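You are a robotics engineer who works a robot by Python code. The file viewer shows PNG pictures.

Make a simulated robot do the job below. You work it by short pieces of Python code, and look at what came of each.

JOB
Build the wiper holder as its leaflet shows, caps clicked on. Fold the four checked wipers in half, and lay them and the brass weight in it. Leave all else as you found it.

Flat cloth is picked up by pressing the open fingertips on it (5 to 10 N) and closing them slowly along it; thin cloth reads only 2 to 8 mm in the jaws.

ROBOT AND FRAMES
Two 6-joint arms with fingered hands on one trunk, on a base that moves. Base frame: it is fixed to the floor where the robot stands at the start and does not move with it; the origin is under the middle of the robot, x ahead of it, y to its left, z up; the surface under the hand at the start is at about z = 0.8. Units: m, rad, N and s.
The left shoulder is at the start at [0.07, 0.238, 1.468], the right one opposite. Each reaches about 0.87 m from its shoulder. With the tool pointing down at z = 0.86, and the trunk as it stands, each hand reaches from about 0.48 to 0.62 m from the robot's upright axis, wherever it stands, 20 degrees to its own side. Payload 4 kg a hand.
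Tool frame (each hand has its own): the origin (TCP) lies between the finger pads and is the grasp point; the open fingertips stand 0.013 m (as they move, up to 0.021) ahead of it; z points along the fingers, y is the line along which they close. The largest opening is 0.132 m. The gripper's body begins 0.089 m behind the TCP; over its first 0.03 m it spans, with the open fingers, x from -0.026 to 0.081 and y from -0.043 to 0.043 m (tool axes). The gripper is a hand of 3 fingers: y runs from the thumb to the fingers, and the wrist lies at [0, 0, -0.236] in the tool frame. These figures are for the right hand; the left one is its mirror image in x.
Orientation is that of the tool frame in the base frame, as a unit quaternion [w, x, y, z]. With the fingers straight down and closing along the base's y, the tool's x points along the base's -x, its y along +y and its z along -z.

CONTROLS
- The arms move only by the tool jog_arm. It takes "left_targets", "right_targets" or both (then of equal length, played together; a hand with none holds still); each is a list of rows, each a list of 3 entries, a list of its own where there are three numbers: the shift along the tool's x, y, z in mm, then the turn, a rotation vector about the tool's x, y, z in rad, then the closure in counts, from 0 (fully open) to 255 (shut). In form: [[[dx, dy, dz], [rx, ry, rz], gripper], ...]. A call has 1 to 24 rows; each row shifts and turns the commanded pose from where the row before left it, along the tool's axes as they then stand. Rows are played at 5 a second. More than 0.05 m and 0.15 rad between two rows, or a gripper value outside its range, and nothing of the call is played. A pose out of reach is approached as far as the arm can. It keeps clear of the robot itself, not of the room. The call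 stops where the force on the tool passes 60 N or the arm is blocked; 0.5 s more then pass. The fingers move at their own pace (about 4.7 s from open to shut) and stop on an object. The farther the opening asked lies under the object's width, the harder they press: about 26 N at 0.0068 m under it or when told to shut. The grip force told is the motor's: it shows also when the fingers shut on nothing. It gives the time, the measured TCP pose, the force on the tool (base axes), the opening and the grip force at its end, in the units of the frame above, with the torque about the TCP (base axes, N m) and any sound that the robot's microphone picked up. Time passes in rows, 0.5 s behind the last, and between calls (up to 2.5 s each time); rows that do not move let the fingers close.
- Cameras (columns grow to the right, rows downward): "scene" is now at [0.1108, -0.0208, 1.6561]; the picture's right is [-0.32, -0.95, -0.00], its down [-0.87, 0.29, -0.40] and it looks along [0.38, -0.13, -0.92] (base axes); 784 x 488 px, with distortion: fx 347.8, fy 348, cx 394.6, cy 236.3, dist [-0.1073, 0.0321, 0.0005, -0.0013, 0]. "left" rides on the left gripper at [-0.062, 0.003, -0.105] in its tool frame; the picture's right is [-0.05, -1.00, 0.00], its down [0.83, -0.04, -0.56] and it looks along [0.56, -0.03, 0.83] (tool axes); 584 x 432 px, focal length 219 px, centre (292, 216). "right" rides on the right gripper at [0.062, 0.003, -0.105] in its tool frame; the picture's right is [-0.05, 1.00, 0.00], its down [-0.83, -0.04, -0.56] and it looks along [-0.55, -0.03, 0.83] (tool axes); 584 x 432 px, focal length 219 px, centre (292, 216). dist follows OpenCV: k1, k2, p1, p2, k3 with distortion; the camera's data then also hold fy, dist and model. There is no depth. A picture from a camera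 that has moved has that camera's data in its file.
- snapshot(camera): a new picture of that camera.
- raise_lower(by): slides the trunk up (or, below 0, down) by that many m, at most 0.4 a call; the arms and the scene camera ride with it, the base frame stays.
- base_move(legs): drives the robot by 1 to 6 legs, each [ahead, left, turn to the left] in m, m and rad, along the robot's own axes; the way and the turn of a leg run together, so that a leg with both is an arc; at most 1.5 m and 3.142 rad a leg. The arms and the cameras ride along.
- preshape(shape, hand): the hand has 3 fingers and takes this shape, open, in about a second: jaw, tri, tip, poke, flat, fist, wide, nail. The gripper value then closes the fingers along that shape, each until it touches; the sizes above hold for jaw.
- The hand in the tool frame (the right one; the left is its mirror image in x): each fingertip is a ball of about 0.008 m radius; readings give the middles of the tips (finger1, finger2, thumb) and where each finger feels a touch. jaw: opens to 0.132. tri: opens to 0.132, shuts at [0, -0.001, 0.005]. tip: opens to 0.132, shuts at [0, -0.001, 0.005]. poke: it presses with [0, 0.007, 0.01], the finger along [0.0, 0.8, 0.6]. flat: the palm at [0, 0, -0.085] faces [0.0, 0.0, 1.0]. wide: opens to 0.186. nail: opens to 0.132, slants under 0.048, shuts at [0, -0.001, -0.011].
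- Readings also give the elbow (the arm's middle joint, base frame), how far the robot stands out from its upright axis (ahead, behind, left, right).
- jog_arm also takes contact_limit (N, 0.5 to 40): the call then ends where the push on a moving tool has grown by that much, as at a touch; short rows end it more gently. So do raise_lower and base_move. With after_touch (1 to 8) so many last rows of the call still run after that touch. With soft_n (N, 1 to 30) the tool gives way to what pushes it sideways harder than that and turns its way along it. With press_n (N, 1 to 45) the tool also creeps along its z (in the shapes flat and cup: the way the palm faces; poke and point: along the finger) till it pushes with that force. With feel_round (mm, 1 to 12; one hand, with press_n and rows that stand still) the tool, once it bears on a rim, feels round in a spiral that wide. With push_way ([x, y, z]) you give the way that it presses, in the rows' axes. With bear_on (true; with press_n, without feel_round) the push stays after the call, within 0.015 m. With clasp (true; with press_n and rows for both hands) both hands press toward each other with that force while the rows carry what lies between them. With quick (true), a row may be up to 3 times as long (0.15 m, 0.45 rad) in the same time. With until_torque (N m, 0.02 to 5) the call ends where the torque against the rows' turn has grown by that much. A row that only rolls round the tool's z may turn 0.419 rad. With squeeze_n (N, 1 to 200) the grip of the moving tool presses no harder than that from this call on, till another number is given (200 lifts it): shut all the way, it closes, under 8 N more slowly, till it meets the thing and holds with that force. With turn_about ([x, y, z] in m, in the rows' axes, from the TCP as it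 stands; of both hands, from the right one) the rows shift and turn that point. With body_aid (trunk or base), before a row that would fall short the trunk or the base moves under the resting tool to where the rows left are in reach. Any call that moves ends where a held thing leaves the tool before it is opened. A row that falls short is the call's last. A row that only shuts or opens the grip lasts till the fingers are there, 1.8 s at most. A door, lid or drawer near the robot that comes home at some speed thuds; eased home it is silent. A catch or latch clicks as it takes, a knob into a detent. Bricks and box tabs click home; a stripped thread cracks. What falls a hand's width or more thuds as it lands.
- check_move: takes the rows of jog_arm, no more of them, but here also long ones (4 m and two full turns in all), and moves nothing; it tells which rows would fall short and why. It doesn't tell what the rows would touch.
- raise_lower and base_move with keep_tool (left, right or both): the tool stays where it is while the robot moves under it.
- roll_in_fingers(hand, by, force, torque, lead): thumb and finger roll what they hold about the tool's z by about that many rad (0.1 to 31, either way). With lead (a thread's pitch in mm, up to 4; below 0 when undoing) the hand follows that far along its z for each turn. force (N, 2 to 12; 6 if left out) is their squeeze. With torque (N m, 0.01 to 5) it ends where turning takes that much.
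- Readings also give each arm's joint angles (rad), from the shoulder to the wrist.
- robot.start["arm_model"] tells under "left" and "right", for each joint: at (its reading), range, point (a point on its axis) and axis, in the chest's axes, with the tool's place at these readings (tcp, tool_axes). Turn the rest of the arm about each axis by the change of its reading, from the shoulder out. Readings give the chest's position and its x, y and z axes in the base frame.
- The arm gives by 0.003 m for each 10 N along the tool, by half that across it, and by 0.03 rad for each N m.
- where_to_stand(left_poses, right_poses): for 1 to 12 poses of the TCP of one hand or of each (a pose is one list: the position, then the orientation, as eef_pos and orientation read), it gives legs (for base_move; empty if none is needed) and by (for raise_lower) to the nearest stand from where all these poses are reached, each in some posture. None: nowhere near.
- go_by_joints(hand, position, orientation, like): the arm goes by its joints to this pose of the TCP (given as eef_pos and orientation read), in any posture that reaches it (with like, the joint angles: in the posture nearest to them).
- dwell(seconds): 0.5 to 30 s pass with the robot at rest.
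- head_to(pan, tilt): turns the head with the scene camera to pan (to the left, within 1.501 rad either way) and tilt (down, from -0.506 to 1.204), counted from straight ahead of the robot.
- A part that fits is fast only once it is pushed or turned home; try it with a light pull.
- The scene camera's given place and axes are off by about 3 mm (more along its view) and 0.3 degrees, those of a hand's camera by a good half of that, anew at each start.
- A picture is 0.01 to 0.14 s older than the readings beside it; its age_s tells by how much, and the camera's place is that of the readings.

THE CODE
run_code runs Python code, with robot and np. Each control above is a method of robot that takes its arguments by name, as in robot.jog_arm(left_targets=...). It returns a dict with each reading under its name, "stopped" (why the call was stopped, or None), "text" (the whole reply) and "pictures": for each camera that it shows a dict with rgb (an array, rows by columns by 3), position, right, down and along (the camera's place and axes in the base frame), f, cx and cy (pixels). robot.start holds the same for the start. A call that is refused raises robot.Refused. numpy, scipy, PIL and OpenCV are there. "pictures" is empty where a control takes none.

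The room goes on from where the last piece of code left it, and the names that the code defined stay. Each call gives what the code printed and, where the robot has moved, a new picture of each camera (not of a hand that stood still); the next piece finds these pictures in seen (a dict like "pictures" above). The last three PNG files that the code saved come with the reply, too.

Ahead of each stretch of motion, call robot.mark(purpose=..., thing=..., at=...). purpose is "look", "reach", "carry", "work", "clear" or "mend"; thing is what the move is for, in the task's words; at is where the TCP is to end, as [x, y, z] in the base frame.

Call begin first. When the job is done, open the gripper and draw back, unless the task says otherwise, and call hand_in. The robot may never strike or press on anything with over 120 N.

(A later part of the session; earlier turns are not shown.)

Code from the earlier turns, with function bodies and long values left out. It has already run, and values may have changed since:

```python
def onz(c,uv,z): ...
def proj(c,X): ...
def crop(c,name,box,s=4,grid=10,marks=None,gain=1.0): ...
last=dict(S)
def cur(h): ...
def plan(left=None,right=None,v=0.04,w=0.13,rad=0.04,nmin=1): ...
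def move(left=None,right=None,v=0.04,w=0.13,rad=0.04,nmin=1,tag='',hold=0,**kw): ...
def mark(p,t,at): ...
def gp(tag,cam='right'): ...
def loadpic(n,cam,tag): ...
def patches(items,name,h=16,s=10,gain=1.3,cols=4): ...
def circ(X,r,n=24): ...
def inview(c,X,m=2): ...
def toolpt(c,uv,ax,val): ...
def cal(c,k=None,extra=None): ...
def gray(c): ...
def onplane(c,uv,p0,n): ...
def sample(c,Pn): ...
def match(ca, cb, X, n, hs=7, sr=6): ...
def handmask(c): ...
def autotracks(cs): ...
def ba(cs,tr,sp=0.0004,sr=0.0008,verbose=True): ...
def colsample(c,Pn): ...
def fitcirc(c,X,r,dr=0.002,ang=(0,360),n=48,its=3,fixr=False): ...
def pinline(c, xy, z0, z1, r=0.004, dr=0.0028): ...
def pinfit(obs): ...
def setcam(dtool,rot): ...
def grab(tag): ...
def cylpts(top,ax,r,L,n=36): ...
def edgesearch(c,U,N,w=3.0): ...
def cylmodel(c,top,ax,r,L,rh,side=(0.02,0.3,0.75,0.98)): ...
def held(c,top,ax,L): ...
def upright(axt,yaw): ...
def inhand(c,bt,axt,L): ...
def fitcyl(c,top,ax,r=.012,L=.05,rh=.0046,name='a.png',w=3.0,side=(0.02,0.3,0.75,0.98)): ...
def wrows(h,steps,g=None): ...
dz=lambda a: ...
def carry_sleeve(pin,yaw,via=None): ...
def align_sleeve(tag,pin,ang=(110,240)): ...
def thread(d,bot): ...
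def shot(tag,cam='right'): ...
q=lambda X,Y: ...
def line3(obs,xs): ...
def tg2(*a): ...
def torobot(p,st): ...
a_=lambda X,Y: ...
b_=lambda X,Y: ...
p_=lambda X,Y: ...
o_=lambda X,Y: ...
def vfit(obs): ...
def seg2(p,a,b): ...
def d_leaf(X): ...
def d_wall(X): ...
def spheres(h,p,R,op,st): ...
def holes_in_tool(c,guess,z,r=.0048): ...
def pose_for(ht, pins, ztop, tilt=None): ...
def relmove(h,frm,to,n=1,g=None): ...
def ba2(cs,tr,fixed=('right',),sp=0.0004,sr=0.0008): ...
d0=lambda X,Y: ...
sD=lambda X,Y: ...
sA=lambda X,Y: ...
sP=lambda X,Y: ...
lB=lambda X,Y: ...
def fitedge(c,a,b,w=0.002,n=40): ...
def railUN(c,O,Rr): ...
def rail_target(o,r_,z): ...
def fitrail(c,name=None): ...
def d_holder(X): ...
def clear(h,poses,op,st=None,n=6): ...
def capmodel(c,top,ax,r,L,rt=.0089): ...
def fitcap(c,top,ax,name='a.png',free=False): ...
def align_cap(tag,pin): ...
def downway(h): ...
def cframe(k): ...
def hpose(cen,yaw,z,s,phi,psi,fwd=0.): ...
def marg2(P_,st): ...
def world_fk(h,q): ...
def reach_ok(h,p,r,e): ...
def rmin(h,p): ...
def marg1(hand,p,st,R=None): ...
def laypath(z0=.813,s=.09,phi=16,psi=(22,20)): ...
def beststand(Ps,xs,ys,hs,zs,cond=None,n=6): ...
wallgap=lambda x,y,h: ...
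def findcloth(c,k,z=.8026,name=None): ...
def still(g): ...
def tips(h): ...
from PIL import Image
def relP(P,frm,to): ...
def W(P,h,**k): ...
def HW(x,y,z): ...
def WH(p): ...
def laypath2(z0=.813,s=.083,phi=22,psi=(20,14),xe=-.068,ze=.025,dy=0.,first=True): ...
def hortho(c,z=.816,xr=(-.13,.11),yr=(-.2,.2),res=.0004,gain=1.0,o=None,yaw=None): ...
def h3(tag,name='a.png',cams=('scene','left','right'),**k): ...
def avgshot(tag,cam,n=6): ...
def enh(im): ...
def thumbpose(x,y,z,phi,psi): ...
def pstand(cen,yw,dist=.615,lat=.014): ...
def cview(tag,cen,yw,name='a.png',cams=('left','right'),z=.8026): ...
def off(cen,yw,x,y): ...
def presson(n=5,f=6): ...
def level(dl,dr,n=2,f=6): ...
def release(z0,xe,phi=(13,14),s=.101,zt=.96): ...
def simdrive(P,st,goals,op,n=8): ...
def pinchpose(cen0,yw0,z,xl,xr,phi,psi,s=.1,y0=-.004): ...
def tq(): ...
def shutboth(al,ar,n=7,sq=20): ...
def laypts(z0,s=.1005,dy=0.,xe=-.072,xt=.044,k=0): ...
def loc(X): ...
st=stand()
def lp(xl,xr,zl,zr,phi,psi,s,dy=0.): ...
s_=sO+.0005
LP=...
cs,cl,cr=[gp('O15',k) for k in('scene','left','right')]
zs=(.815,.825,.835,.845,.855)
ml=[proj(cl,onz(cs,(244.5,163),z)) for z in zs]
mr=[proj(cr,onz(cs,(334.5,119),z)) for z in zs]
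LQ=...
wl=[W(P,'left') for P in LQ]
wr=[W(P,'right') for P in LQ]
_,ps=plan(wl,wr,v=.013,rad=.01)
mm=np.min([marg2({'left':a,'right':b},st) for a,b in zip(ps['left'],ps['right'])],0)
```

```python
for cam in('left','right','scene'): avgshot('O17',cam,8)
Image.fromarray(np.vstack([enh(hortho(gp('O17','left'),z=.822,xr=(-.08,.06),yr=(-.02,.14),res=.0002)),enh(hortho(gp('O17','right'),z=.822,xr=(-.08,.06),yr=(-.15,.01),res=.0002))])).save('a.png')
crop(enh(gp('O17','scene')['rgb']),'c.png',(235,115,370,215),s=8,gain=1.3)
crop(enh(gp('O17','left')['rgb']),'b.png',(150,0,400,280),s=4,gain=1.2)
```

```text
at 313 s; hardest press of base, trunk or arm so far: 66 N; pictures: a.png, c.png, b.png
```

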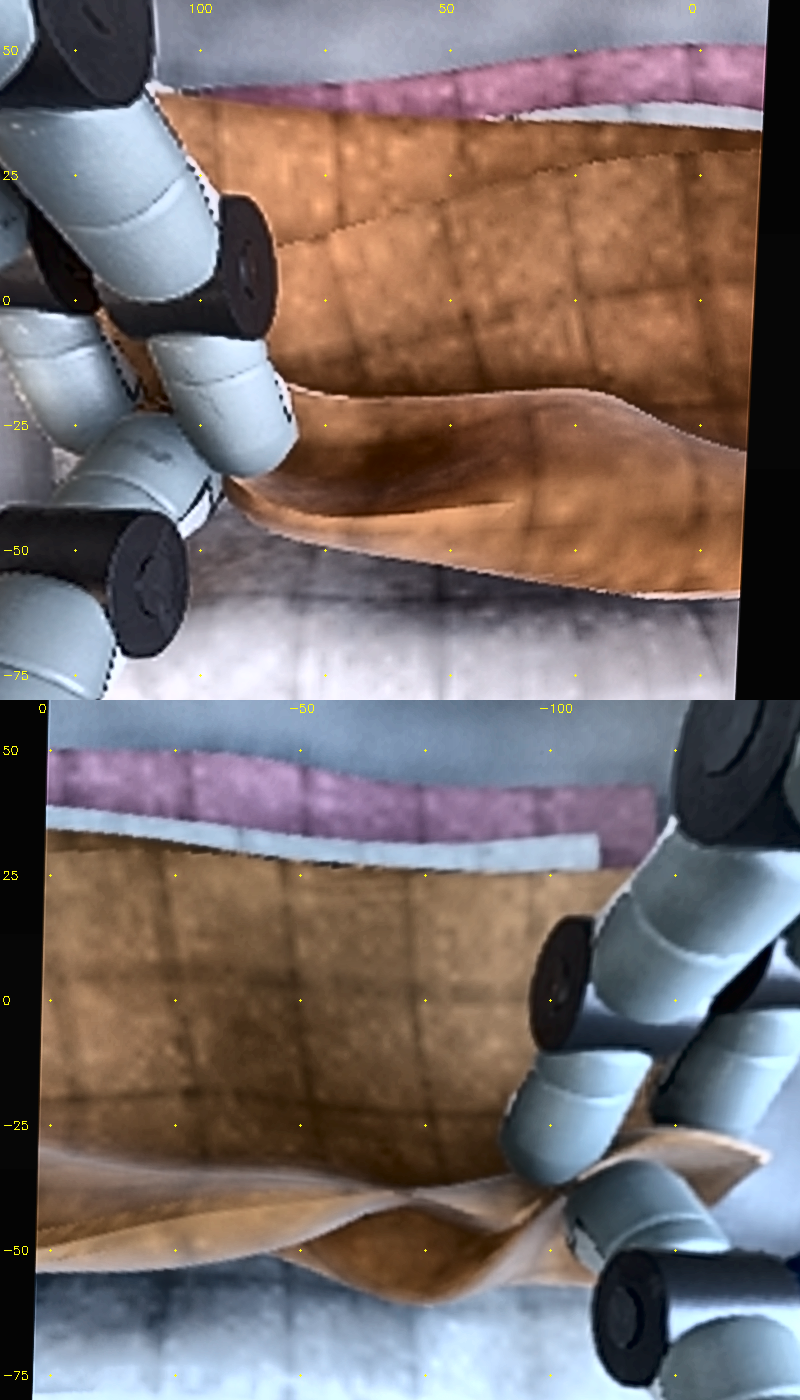

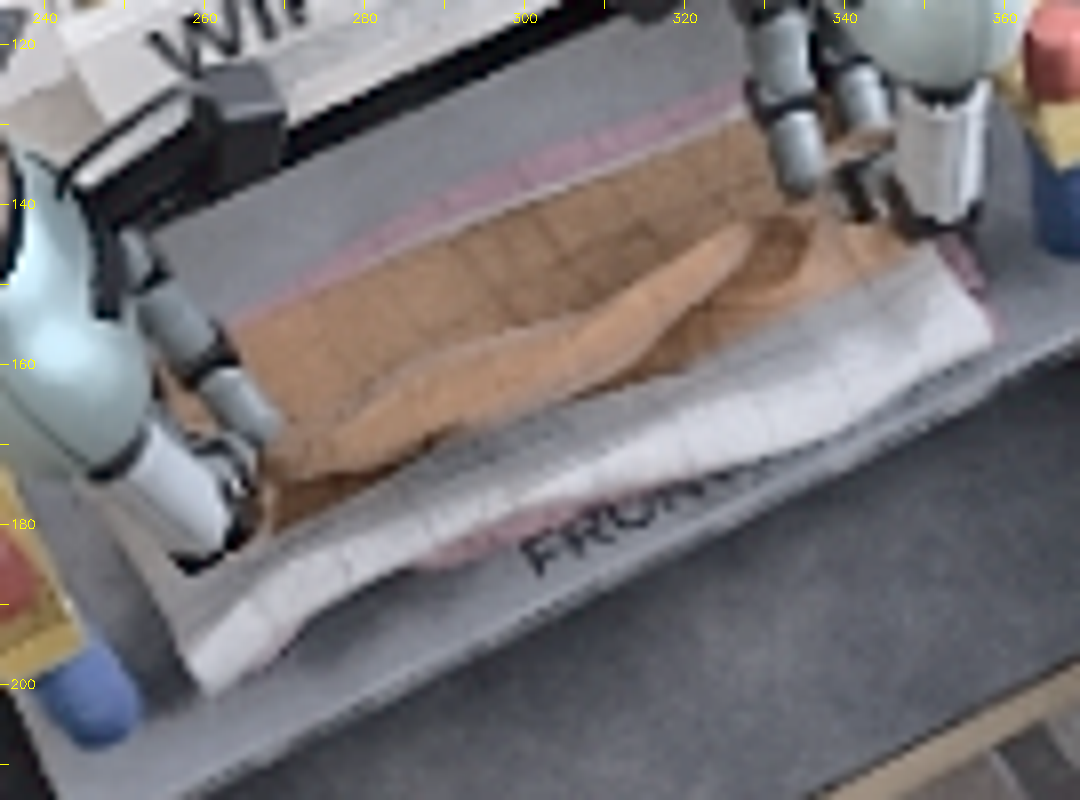

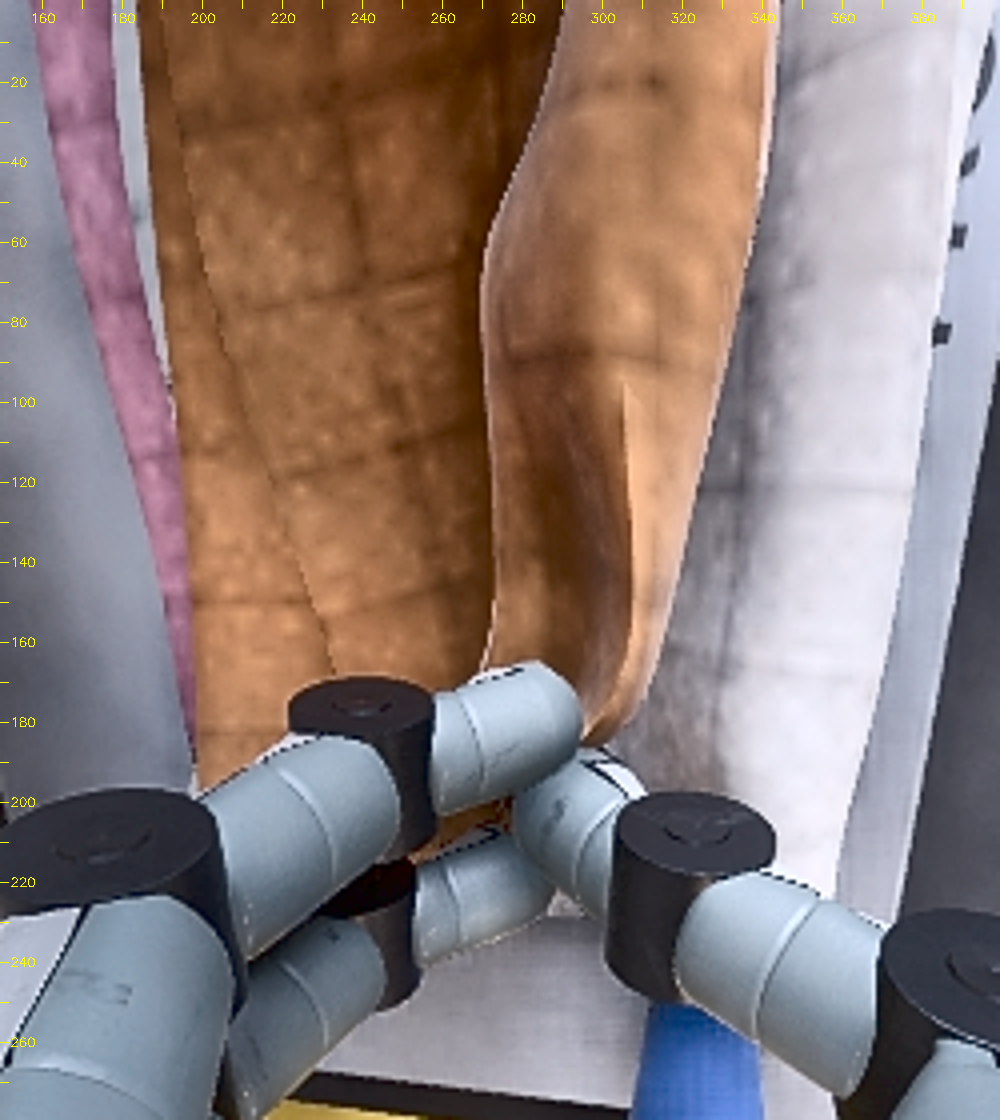

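```python
def lp2(xl,xr,zl,zr,phi,psi,s,dy=0.):
    A_=lp(xl,xr,zl,zr,phi,psi[0],s,dy); B_=lp(xl,xr,zl,zr,phi,psi[1],s,dy); return {'left':A_['left'],'right':B_['right']}
LR=[lp2(-.01,-.02,.893,.882,(8,8),(16,14),s_,-.003),lp2(.022,.008,.916,.897,(4,9),(22,18),s_,-.002),lp2(.042,.02,.921,.902,(2,9),(25,20),s_,-.001)]
LF=[lp2(.036,.016,.908,.896,(3,9),(25,20),s_,-.001),lp2(.012,-.005,.888,.885,(8,10),(24,20),s_,-.002),lp2(-.018,-.034,.869,.869,(13,13),(22,18),s_,-.003),lp2(-.035,-.054,.856,.858,(15,15),(20,16),s_,-.003)]
for P in LR+LF: print(marg2(P,st),end=' ')
print()
def mind(h,P):
    p,R=P[h]; T=np.array(last[h+'_fingertips']); return round(min(d_holder(p+R@t)-.0095 for t in T),4)
for h in('left','right'):
    print([mind(h,P) for P in LR+LF]); clear(h,[P[h] for P in LR+LF],0.004,st,n=4)
```

```text
[0.062, 0.068] [0.06, 0.065] [0.076, 0.058] [0.068, 0.063] [0.057, 0.059] [0.043, 0.058] [0.042, 0.058] 
[np.float64(0.0375), np.float64(0.0234), np.float64(0.005), np.float64(0.011), np.float64(0.0157), np.float64(0.0355), np.float64(0.0369)]
[(0.0036, ('holder', 'tip'), 2), (0.0107, ('holder', 'dip'), 3), (0.0228, ('holder', 'mid'), 3), (0.0244, ('holder', 'pip'), 6)]
[np.float64(0.027), np.float64(0.0163), np.float64(0.0106), np.float64(0.0094), np.float64(0.0273), np.float64(0.0264), np.float64(0.027)]
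[(0.0133, ('holder', 'tip'), 2), (0.0163, ('holder', 'dip'), 6), (0.0186, ('holder', 'mid'), 6), (0.026, ('holder', 'pip'), 6)]
at 313 s; hardest press of base, trunk or arm so far: 66 N; pictures: none, as the robot has not moved
```

```python
LR[2]=lp2(.038,.018,.924,.903,(2,9),(25,20),s_,.001)
print(mind('left',LR[2]),mind('right',LR[2]))
mark('mend','orange wiper',LR[2]['left'][0])
r=move([W(P,'left') for P in LR],[W(P,'right') for P in LR],v=.013,rad=.015)
for cam in('left','right','scene'): avgshot('O18',cam,5)
crop(enh(gp('O18','scene')['rgb']),'c.png',(215,85,370,215),s=7,gain=1.3)
crop(enh(gp('O18','left')['rgb']),'b.png',(200,0,450,280),s=4,gain=1.2)
```

```text
0.0096 0.0125
t 314.8 stopped: None
  left [ 0.4311 -0.146   0.9237] rpy [ 0.438 -0.027 -1.808] F [-0.7, -0.1, -0.4] T [0.0, -0.11, 0.04] open 0.0025 grip 20.2
  right [ 0.3892 -0.3329  0.9037] rpy [ 0.354  0.153 -1.731] F [-0.5, 0.7, -0.5] T [-0.1, -0.13, -0.05] open 0.0055 grip 20.2
  | left joints allow a turn about the tool's z of: [3.142, -2.793]
  | right joints allow a turn about the tool's z of: [2.967, -2.967]
  | hardest press of base, trunk or arm so far: 66 N
at 319 s; hardest press of base, trunk or arm so far: 66 N; pictures: scene, right, left, c.png, b.png
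```

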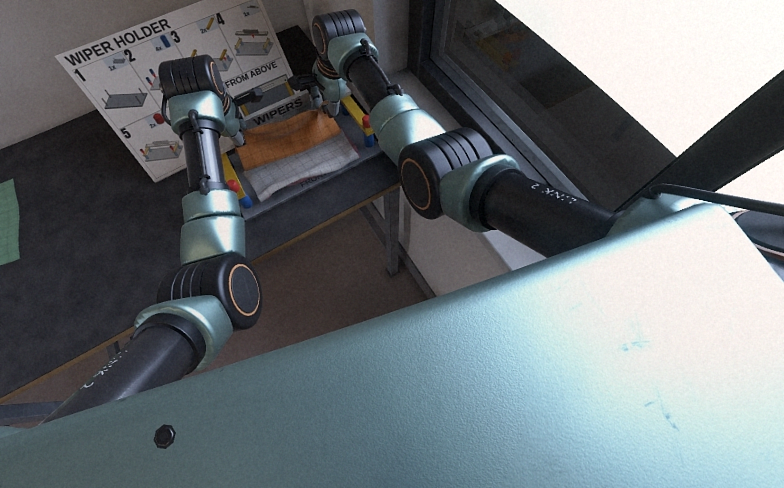

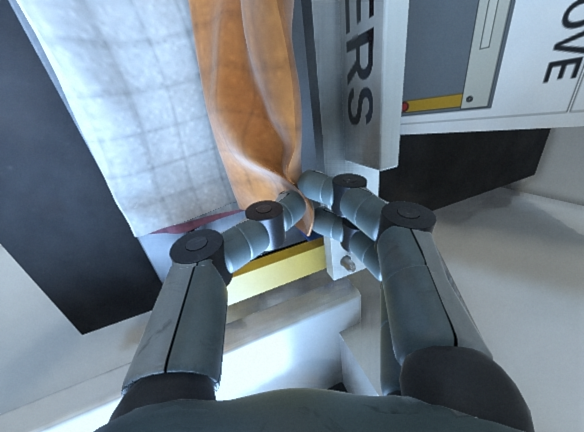

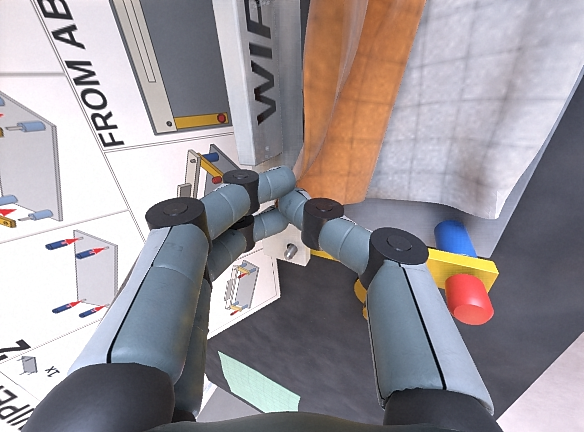

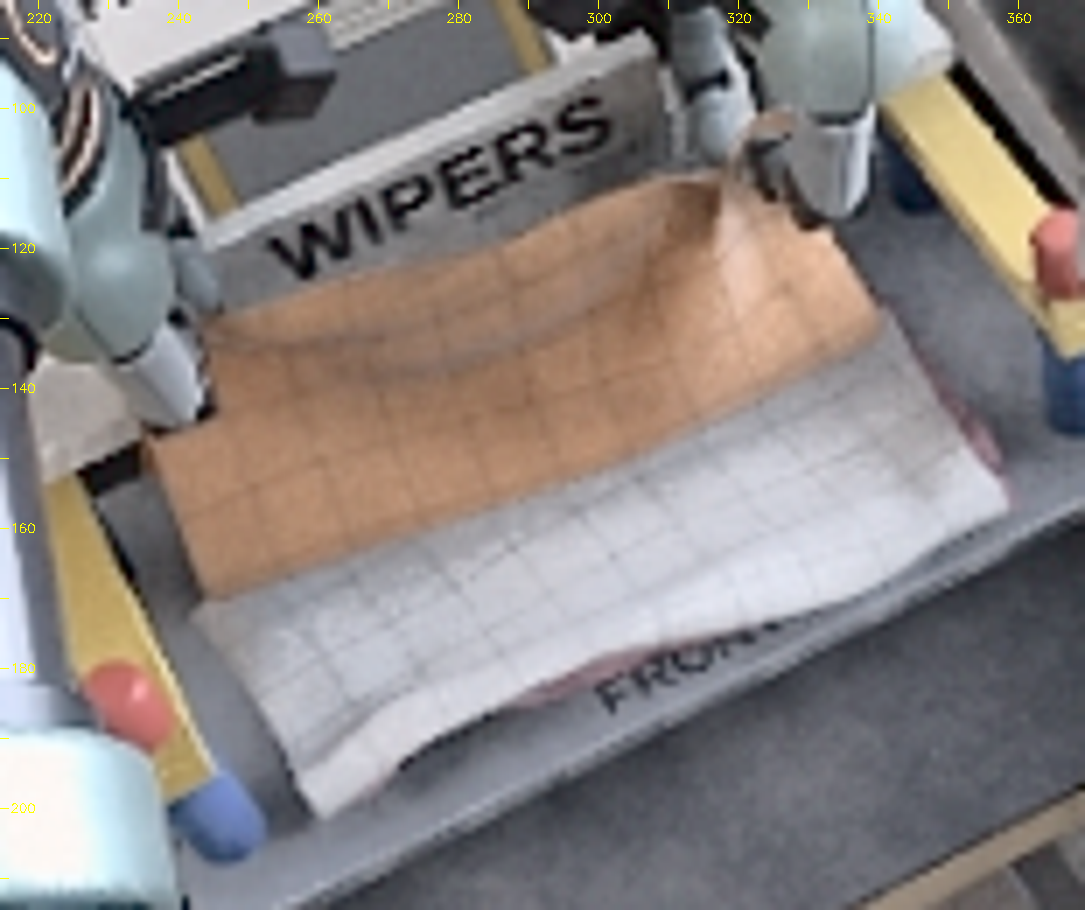

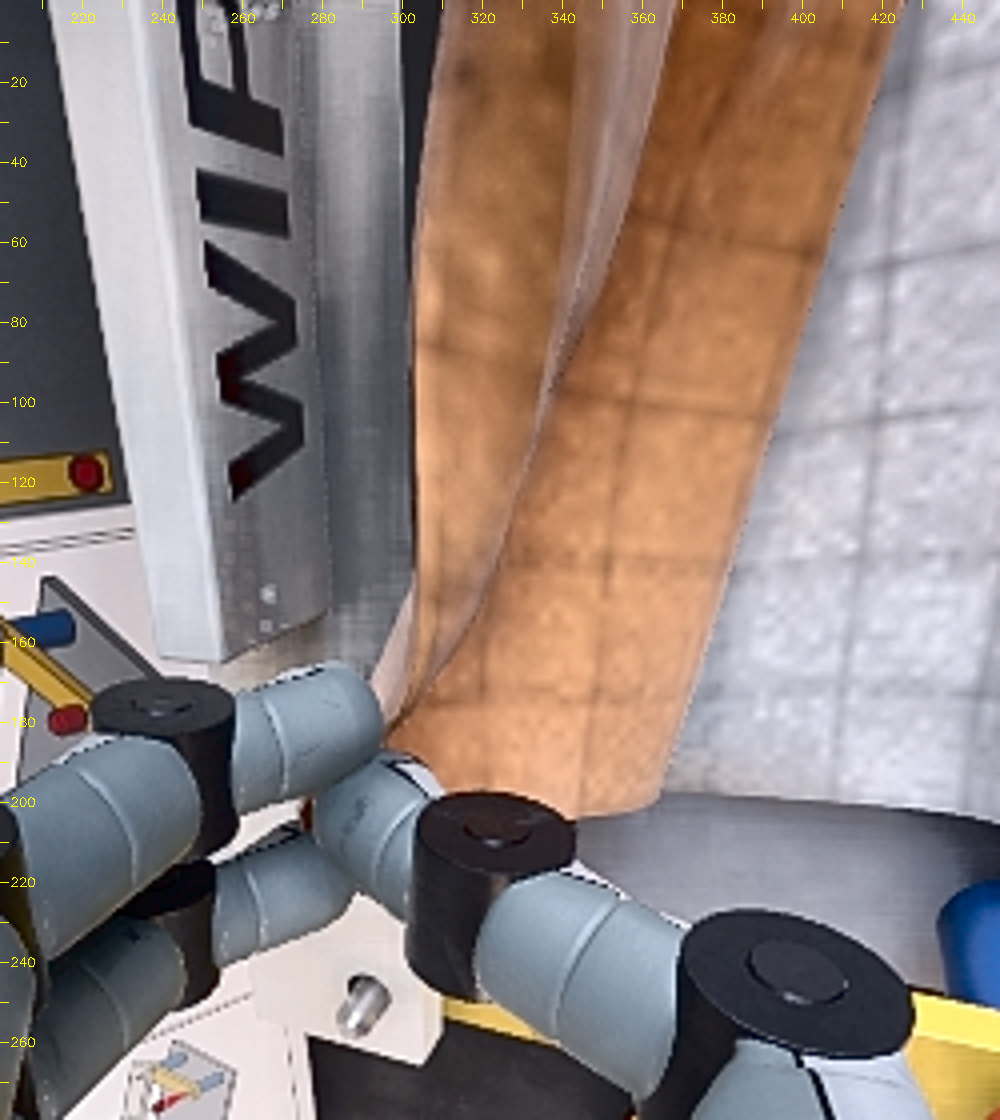

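```python
LF[0]=lp2(.035,.015,.907,.895,(3,9),(25,20),s_,.001)
wl=[W(P,'left') for P in LF]; wr=[W(P,'right') for P in LF]
_,ps=plan(wl,wr,v=.011,rad=.008)
print([min(mind(h,{h:q}) for q in ps[h]) for h in ps])
mark('carry','orange wiper',LF[-1]['left'][0])
r=move(wl,wr,v=.011,rad=.008)
for cam in('left','right','scene'): avgshot('O19',cam,6)
Image.fromarray(np.vstack([enh(hortho(gp('O19','left'),z=.822,xr=(-.09,.06),yr=(-.02,.14),res=.0002)),enh(hortho(gp('O19','right'),z=.822,xr=(-.09,.06),yr=(-.15,.01),res=.0002))])).save('a.png')
crop(enh(gp('O19','scene')['rgb']),'c.png',(235,115,370,215),s=8,gain=1.3)
```

```text
[np.float64(0.0077), np.float64(0.0109)]
t 322.8 stopped: None
  left [ 0.3583 -0.1398  0.8561] rpy [ 0.361 -0.246 -1.879] F [0.1, -0.1, 0.3] T [0.04, 0.03, 0.01] open 0.0022 grip 19.8
  right [ 0.3185 -0.3305  0.8573] rpy [ 0.29   0.244 -1.711] F [-0.3, 0.7, -0.4] T [-0.08, -0.09, -0.04] open 0.0055 grip 20.3
  | left joints allow a turn about the tool's z of: [2.967, -2.793]
  | right joints allow a turn about the tool's z of: [2.967, -2.793]
  | hardest press of base, trunk or arm so far: 66 N
at 323 s; hardest press of base, trunk or arm so far: 66 N; pictures: scene, right, left, a.png, c.png
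```

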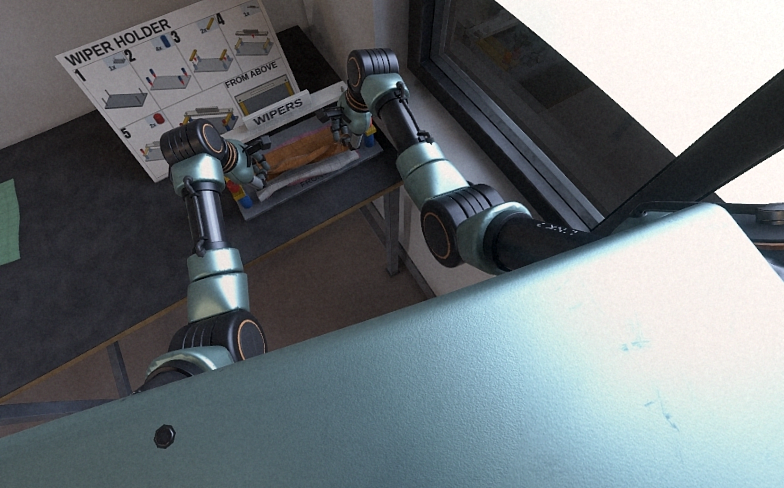

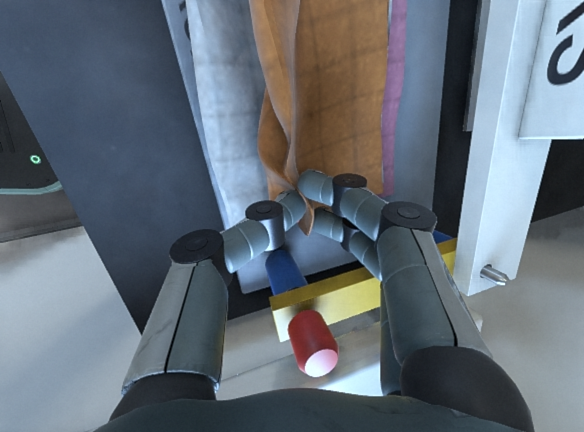

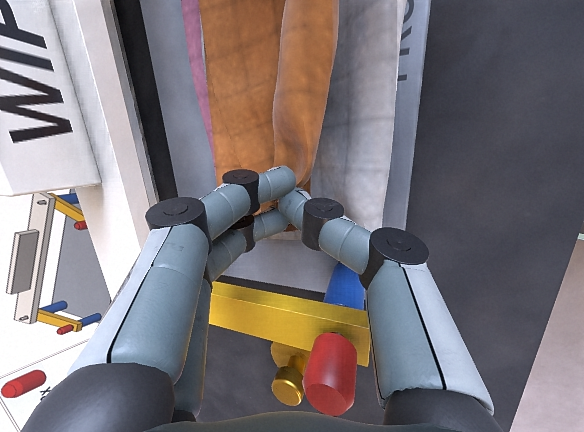

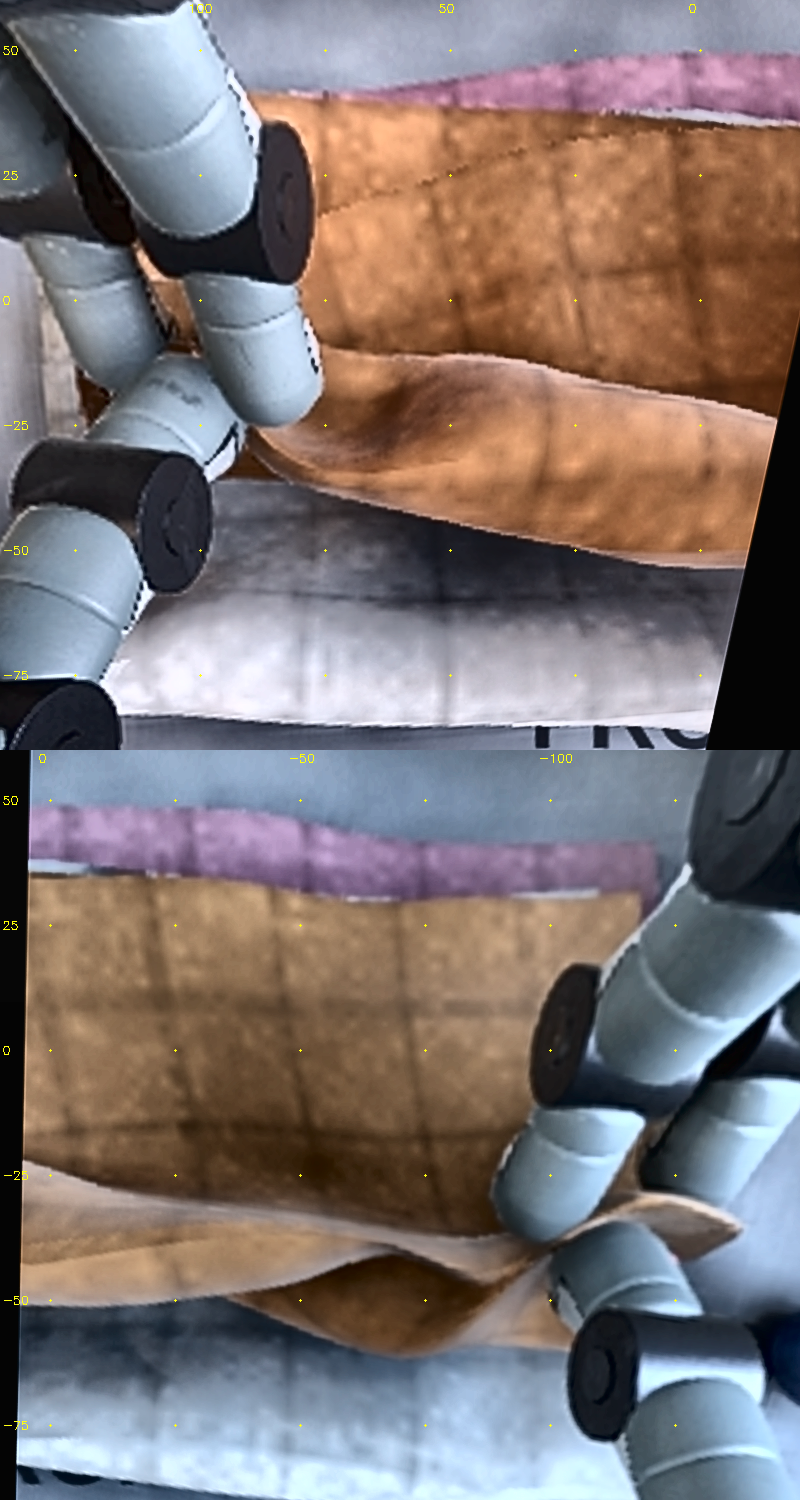

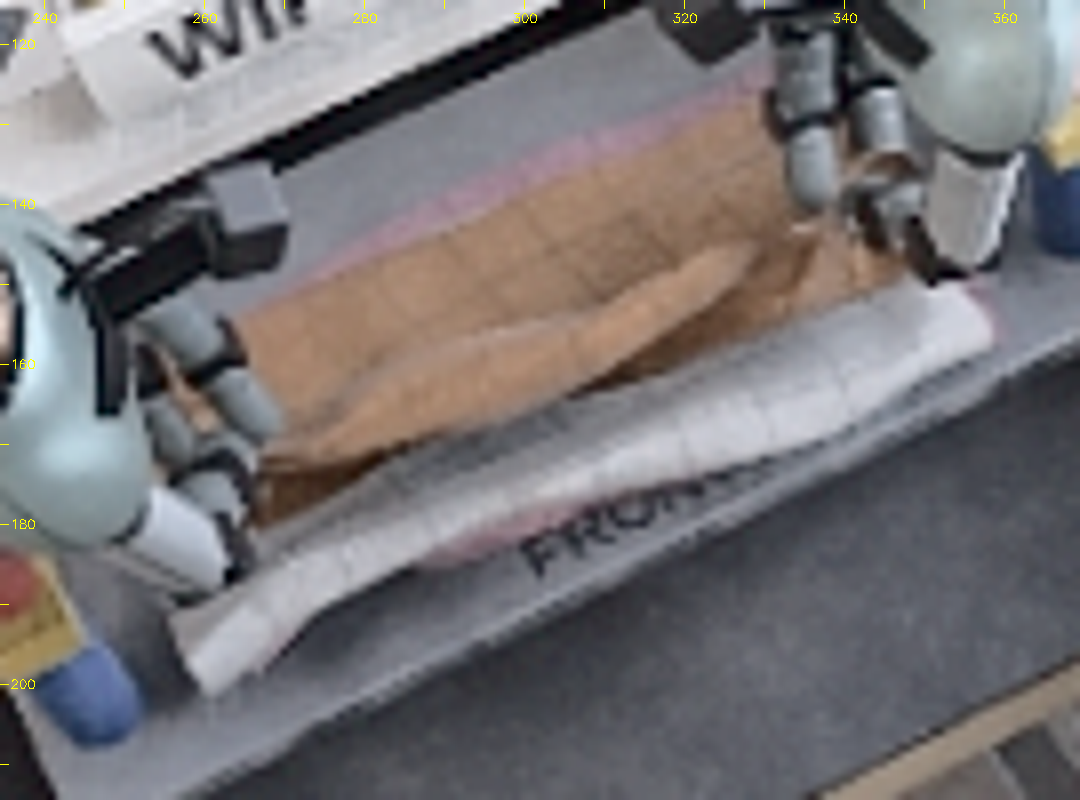

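```python
LG=[lp2(-.024,-.05,.864,.859,(13,15),(24,16),s_,-.002),lp2(-.011,-.046,.863,.859,(12,14),(26,16),s_,-.001)]
for h in('left','right'): print([mind(h,P) for P in LG]); clear(h,[P[h] for P in LG],0.004,st,n=3); clear(h,[LG[-1][h]],0.03,st,n=3)
print([marg2(P,st) for P in LG])
mark('mend','orange wiper',LG[-1]['left'][0])
r=move([W(P,'left') for P in LG],[W(P,'right') for P in LG],v=.008,rad=.008)
for cam in('left','right','scene'): avgshot('O20',cam,6)
Image.fromarray(np.vstack([enh(hortho(gp('O20','left'),z=.822,xr=(-.09,.06),yr=(-.02,.14),res=.0002)),enh(hortho(gp('O20','right'),z=.822,xr=(-.09,.06),yr=(-.15,.01),res=.0002))])).save('a.png')
```

```text
[np.float64(0.0356), np.float64(0.0358)]
[(0.0199, ('holder', 'pip'), 1), (0.0235, ('holder', 'prox'), 1), (0.0238, ('holder', 'mid'), 1)]
[(0.0179, ('holder', 'pip'), 0), (0.0223, ('holder', 'mid'), 0), (0.0232, ('holder', 'prox'), 0)]
[np.float64(0.0277), np.float64(0.0286)]
[(0.0174, ('holder', 'dip'), 0), (0.0199, ('holder', 'mid'), 0), (0.0286, ('holder', 'pip'), 0)]
[(0.018, ('holder', 'dip'), 0), (0.0216, ('holder', 'mid'), 0), (0.0292, ('holder', 'tip'), 0)]
[[0.03, 0.052], [0.051, 0.036]]
t 324.2 stopped: None
  left [ 0.3823 -0.1411  0.8637] rpy [ 0.459 -0.188 -1.955] F [-0.2, 0.1, 0.2] T [-0.01, -0.01, 0.02] open 0.0022 grip 20.2
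  right [ 0.3249 -0.3271  0.8595] rpy [ 0.292  0.239 -1.8  ] F [-0.5, 0.7, -0.6] T [-0.1, -0.13, -0.05] open 0.0055 grip 20.1
  | left joints allow a turn about the tool's z of: [2.967, -2.967]
  | right joints allow a turn about the tool's z of: [2.967, -2.967]
  | hardest press of base, trunk or arm so far: 66 N
at 324 s; hardest press of base, trunk or arm so far: 66 N; pictures: scene, right, left, a.png
```

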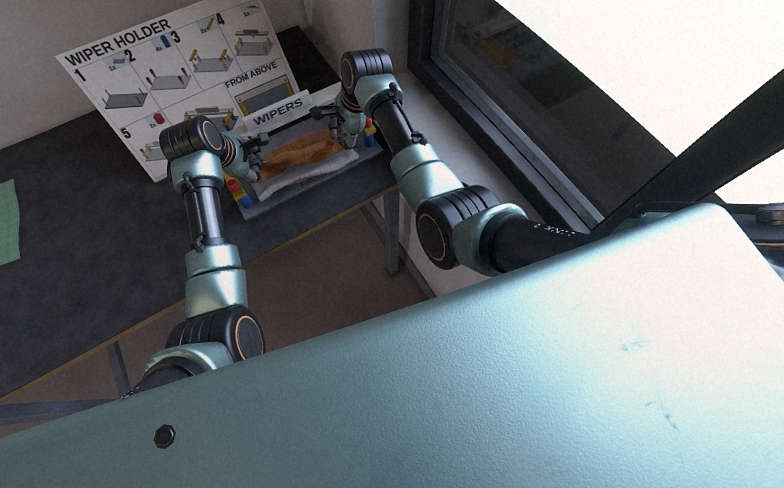

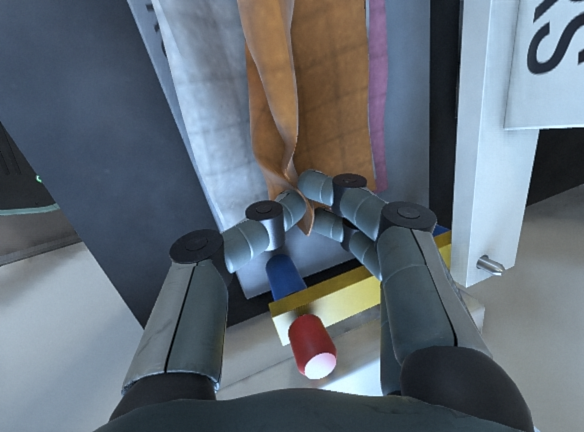

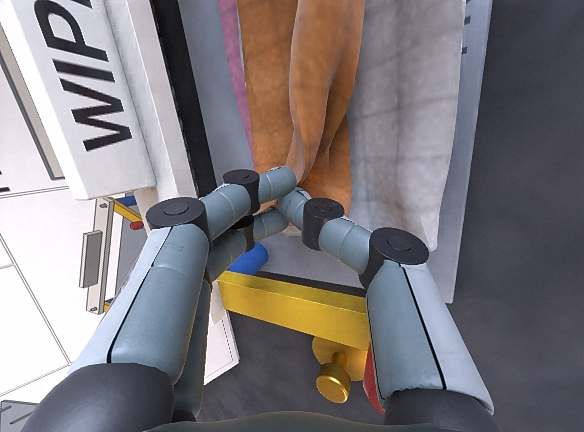

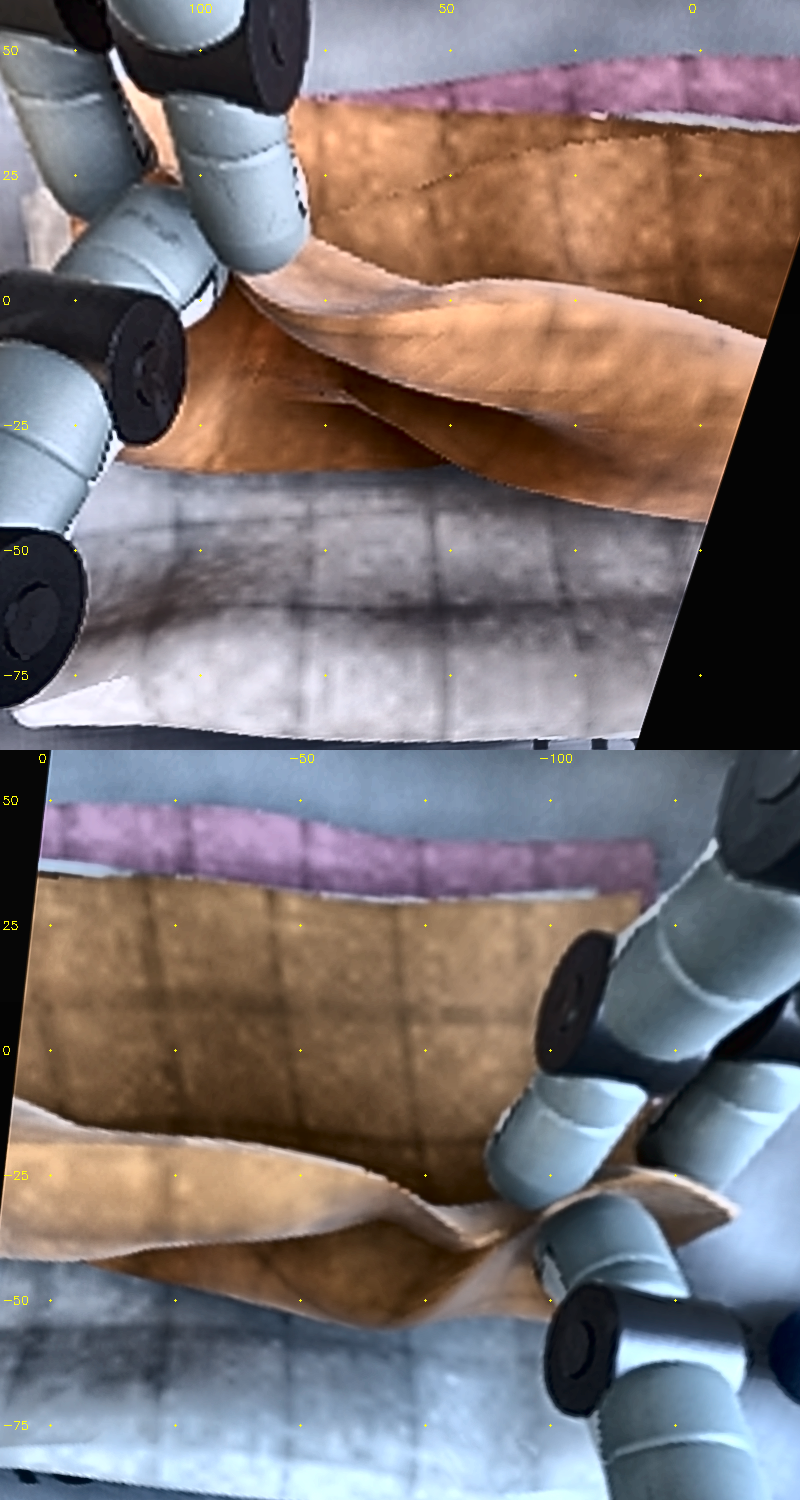

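```python
LR=[lp2(.012,-.015,.898,.885,(7,10),(24,18),s_,-.002),lp2(.036,.018,.932,.912,(2,9),(24,20),s_,-.002),lp2(.05,.034,.945,.924,(1,9),(25,22),s_,-.002)]
wl=[W(P,'left') for P in LR]; wr=[W(P,'right') for P in LR]
_,ps=plan(wl,wr,v=.014,rad=.015)
print([min(mind(h,{h:q}) for q in ps[h]) for h in ps]); 
for h in ps: clear(h,ps[h],0.004,st,n=2)
mm=np.min([marg2({'left':a,'right':b},st) for a,b in zip(ps['left'],ps['right'])],0); print(mm)
if mm.min()>.025:
    mark('mend','orange wiper',LR[-1]['left'][0])
    r=move(wl,wr,v=.014,rad=.015)
    for cam in('left','right','scene'): avgshot('O21',cam,5)
    crop(enh(gp('O21','scene')['rgb']),'c.png',(205,75,370,215),s=7,gain=1.3)
    crop(enh(gp('O21','left')['rgb']),'b.png',(200,0,450,280),s=4,gain=1.2)
```

```text
[np.float64(0.014), np.float64(0.0093)]
[(0.0124, ('holder', 'tip'), 6), (0.0242, ('holder', 'dip'), 4)]
[(0.0114, ('holder', 'tip'), 8), (0.0206, ('holder', 'dip'), 0)]
[0.052 0.035]
t 326.8 stopped: None
  left [ 0.4431 -0.1494  0.9444] rpy [ 0.438 -0.018 -1.779] F [-0.7, 0.1, -0.1] T [-0.01, -0.1, 0.02] open 0.0022 grip 19.9
  right [ 0.4052 -0.3392  0.9228] rpy [ 0.39   0.147 -1.714] F [-0.6, 0.7, -0.7] T [-0.09, -0.14, -0.06] open 0.0055 grip 20.3
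  | left joints allow a turn about the tool's z of: [3.142, -2.793]
  | right joints allow a turn about the tool's z of: [2.967, -2.967]
  | hardest press of base, trunk or arm so far: 66 N
at 327 s; hardest press of base, trunk or arm so far: 66 N; pictures: scene, right, left, c.png, b.png
```

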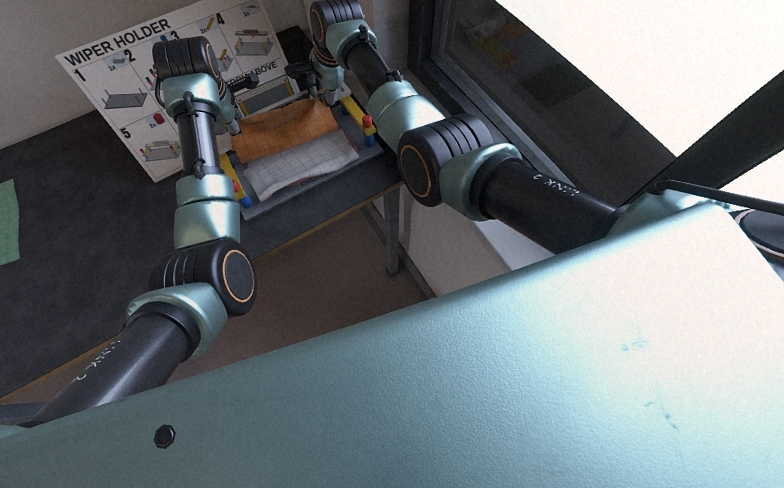

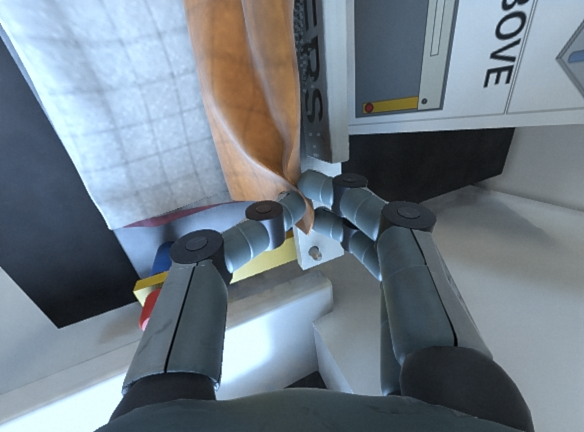

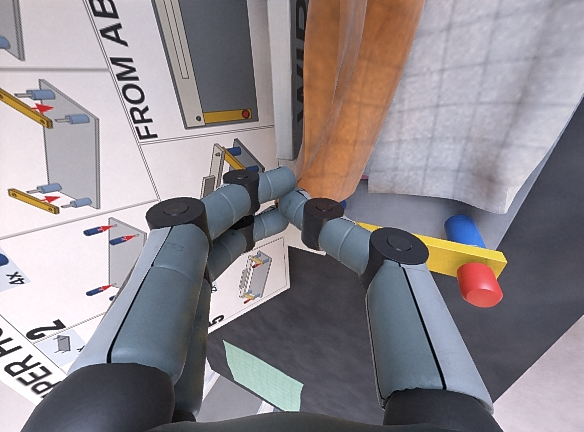

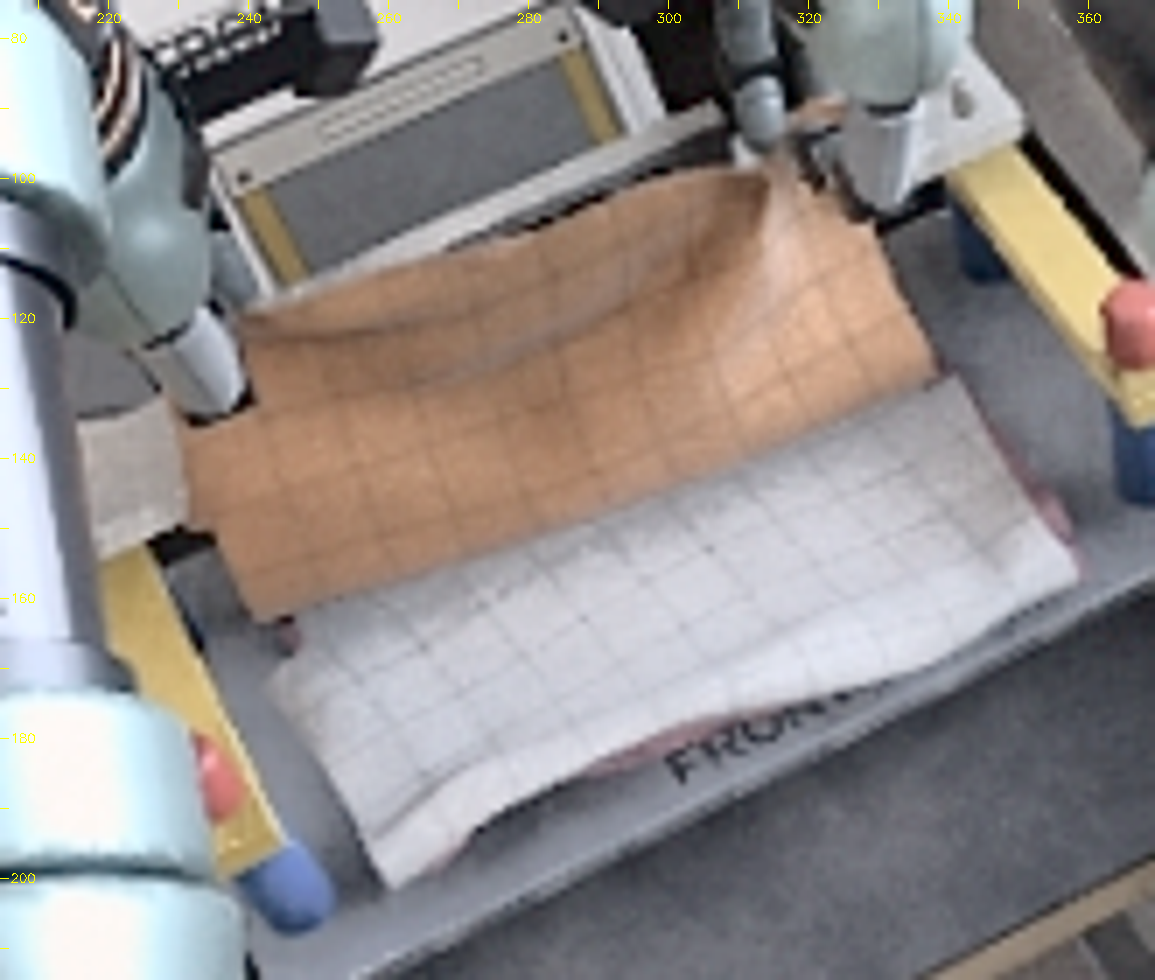

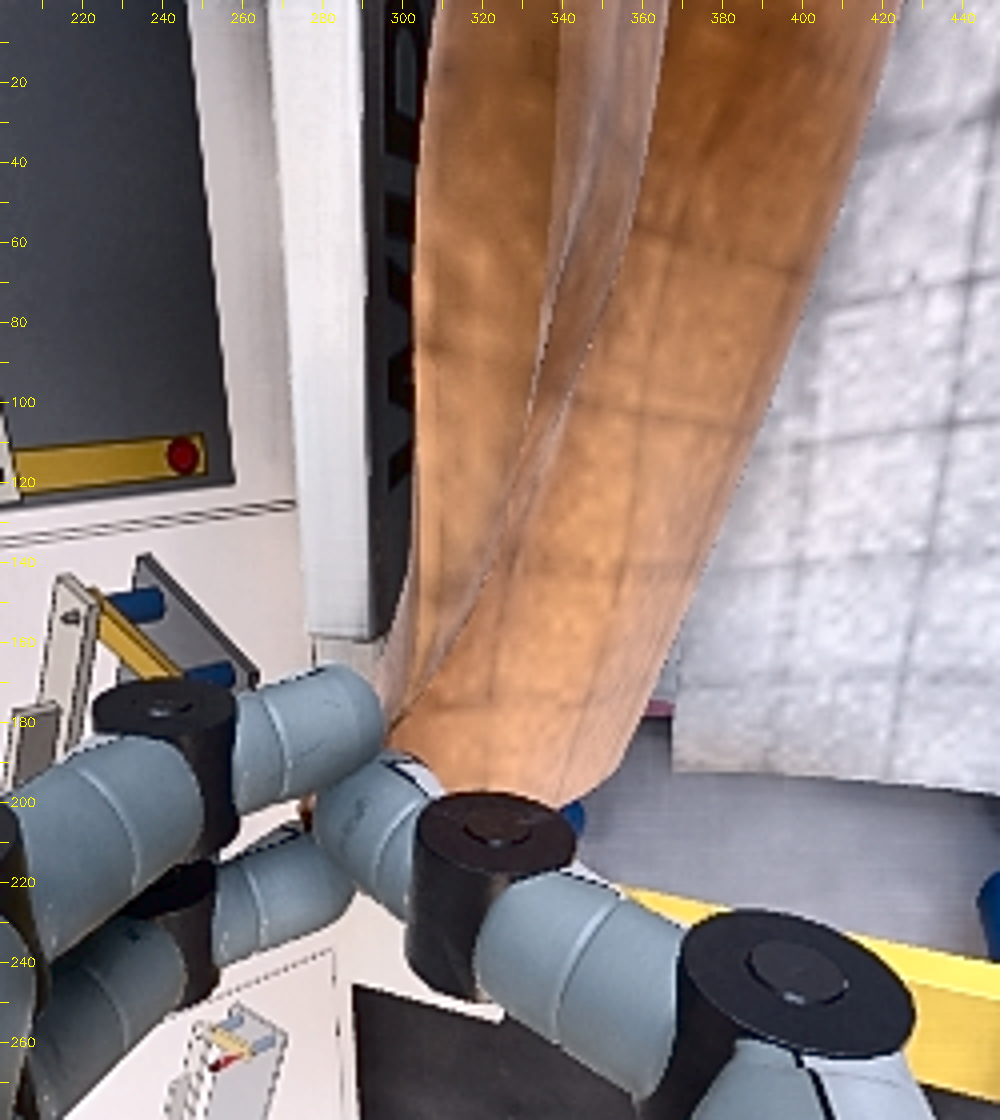

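```python
c=gp('O21','scene'); pl,Rl=cur('left'); tip=pl+Rl@[0,.003,.008]
for z in(.84,.85,.86,.87,.88):
    X=onz(c,(231.3,150),z); print(WH(X).round(3),round(np.linalg.norm(X-tip),3))
c0=gp('O13','scene'); p0,R0=gp('O13','left')['tcp']; t0_=p0+R0@[0,.003,.008]
for z in(-.08,-.09,-.1): print(round(np.linalg.norm(onz(c0,(225,138),p0[2]+z)-t0_),3))
```

```text
[0.081 0.135 0.84 ] 0.11
[0.072 0.134 0.85 ] 0.098
[0.062 0.133 0.86 ] 0.088
[0.052 0.132 0.87 ] 0.079
[0.042 0.131 0.88 ] 0.071
0.079
0.09
0.102
at 327 s; hardest press of base, trunk or arm so far: 66 N; pictures: none, as the robot has not moved
```

```python
LF=[lp2(.039,.024,.924,.909,(2,9),(25,21),s_,-.002),lp2(.028,.012,.906,.896,(4,9),(25,20),s_,-.002),lp2(.006,-.008,.888,.884,(8,10),(23,19),s_,-.002),lp2(-.022,-.036,.869,.869,(13,13),(21,17),s_,-.003),lp2(-.042,-.058,.856,.858,(15,15),(19,16),s_,-.003)]
wl=[W(P,'left') for P in LF]; wr=[W(P,'right') for P in LF]
_,ps=plan(wl,wr,v=.012,rad=.01)
md=[min(mind(h,{h:q}) for q in ps[h]) for h in ps]; mm=np.min([marg2({'left':a,'right':b},st) for a,b in zip(ps['left'],ps['right'])],0); print(md,mm)
if mm.min()>.025 and min(md)>.006:
    mark('carry','orange wiper',LF[-1]['left'][0])
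    r=move(wl,wr,v=.012,rad=.01)
    for cam in('left','right','scene'): avgshot('O22',cam,6)
    Image.fromarray(np.vstack([enh(hortho(gp('O22','left'),z=.822,xr=(-.09,.07),yr=(-.02,.14),res=.0002)),enh(hortho(gp('O22','right'),z=.822,xr=(-.09,.07),yr=(-.15,.01),res=.0002))])).save('a.png')
    crop(enh(gp('O22','scene')['rgb']),'c.png',(235,115,370,215),s=8,gain=1.3)
```

```text
[np.float64(0.0082), np.float64(0.0117)] [0.03  0.055]
t 330.2 stopped: None
  left [ 0.3518 -0.1388  0.8561] rpy [ 0.342 -0.247 -1.856] F [-0.4, 0.1, 0.3] T [0.01, -0.04, 0.02] open 0.0022 grip 19.9
  right [ 0.3121 -0.3293  0.8589] rpy [ 0.283  0.252 -1.692] F [-0.2, 0.8, -0.5] T [-0.1, -0.08, -0.05] open 0.0055 grip 19.8
  | left joints allow a turn about the tool's z of: [3.142, -2.793]
  | right joints allow a turn about the tool's z of: [2.967, -2.793]
  | hardest press of base, trunk or arm so far: 66 N
at 330 s; hardest press of base, trunk or arm so far: 66 N; pictures: scene, right, left, a.png, c.png
```

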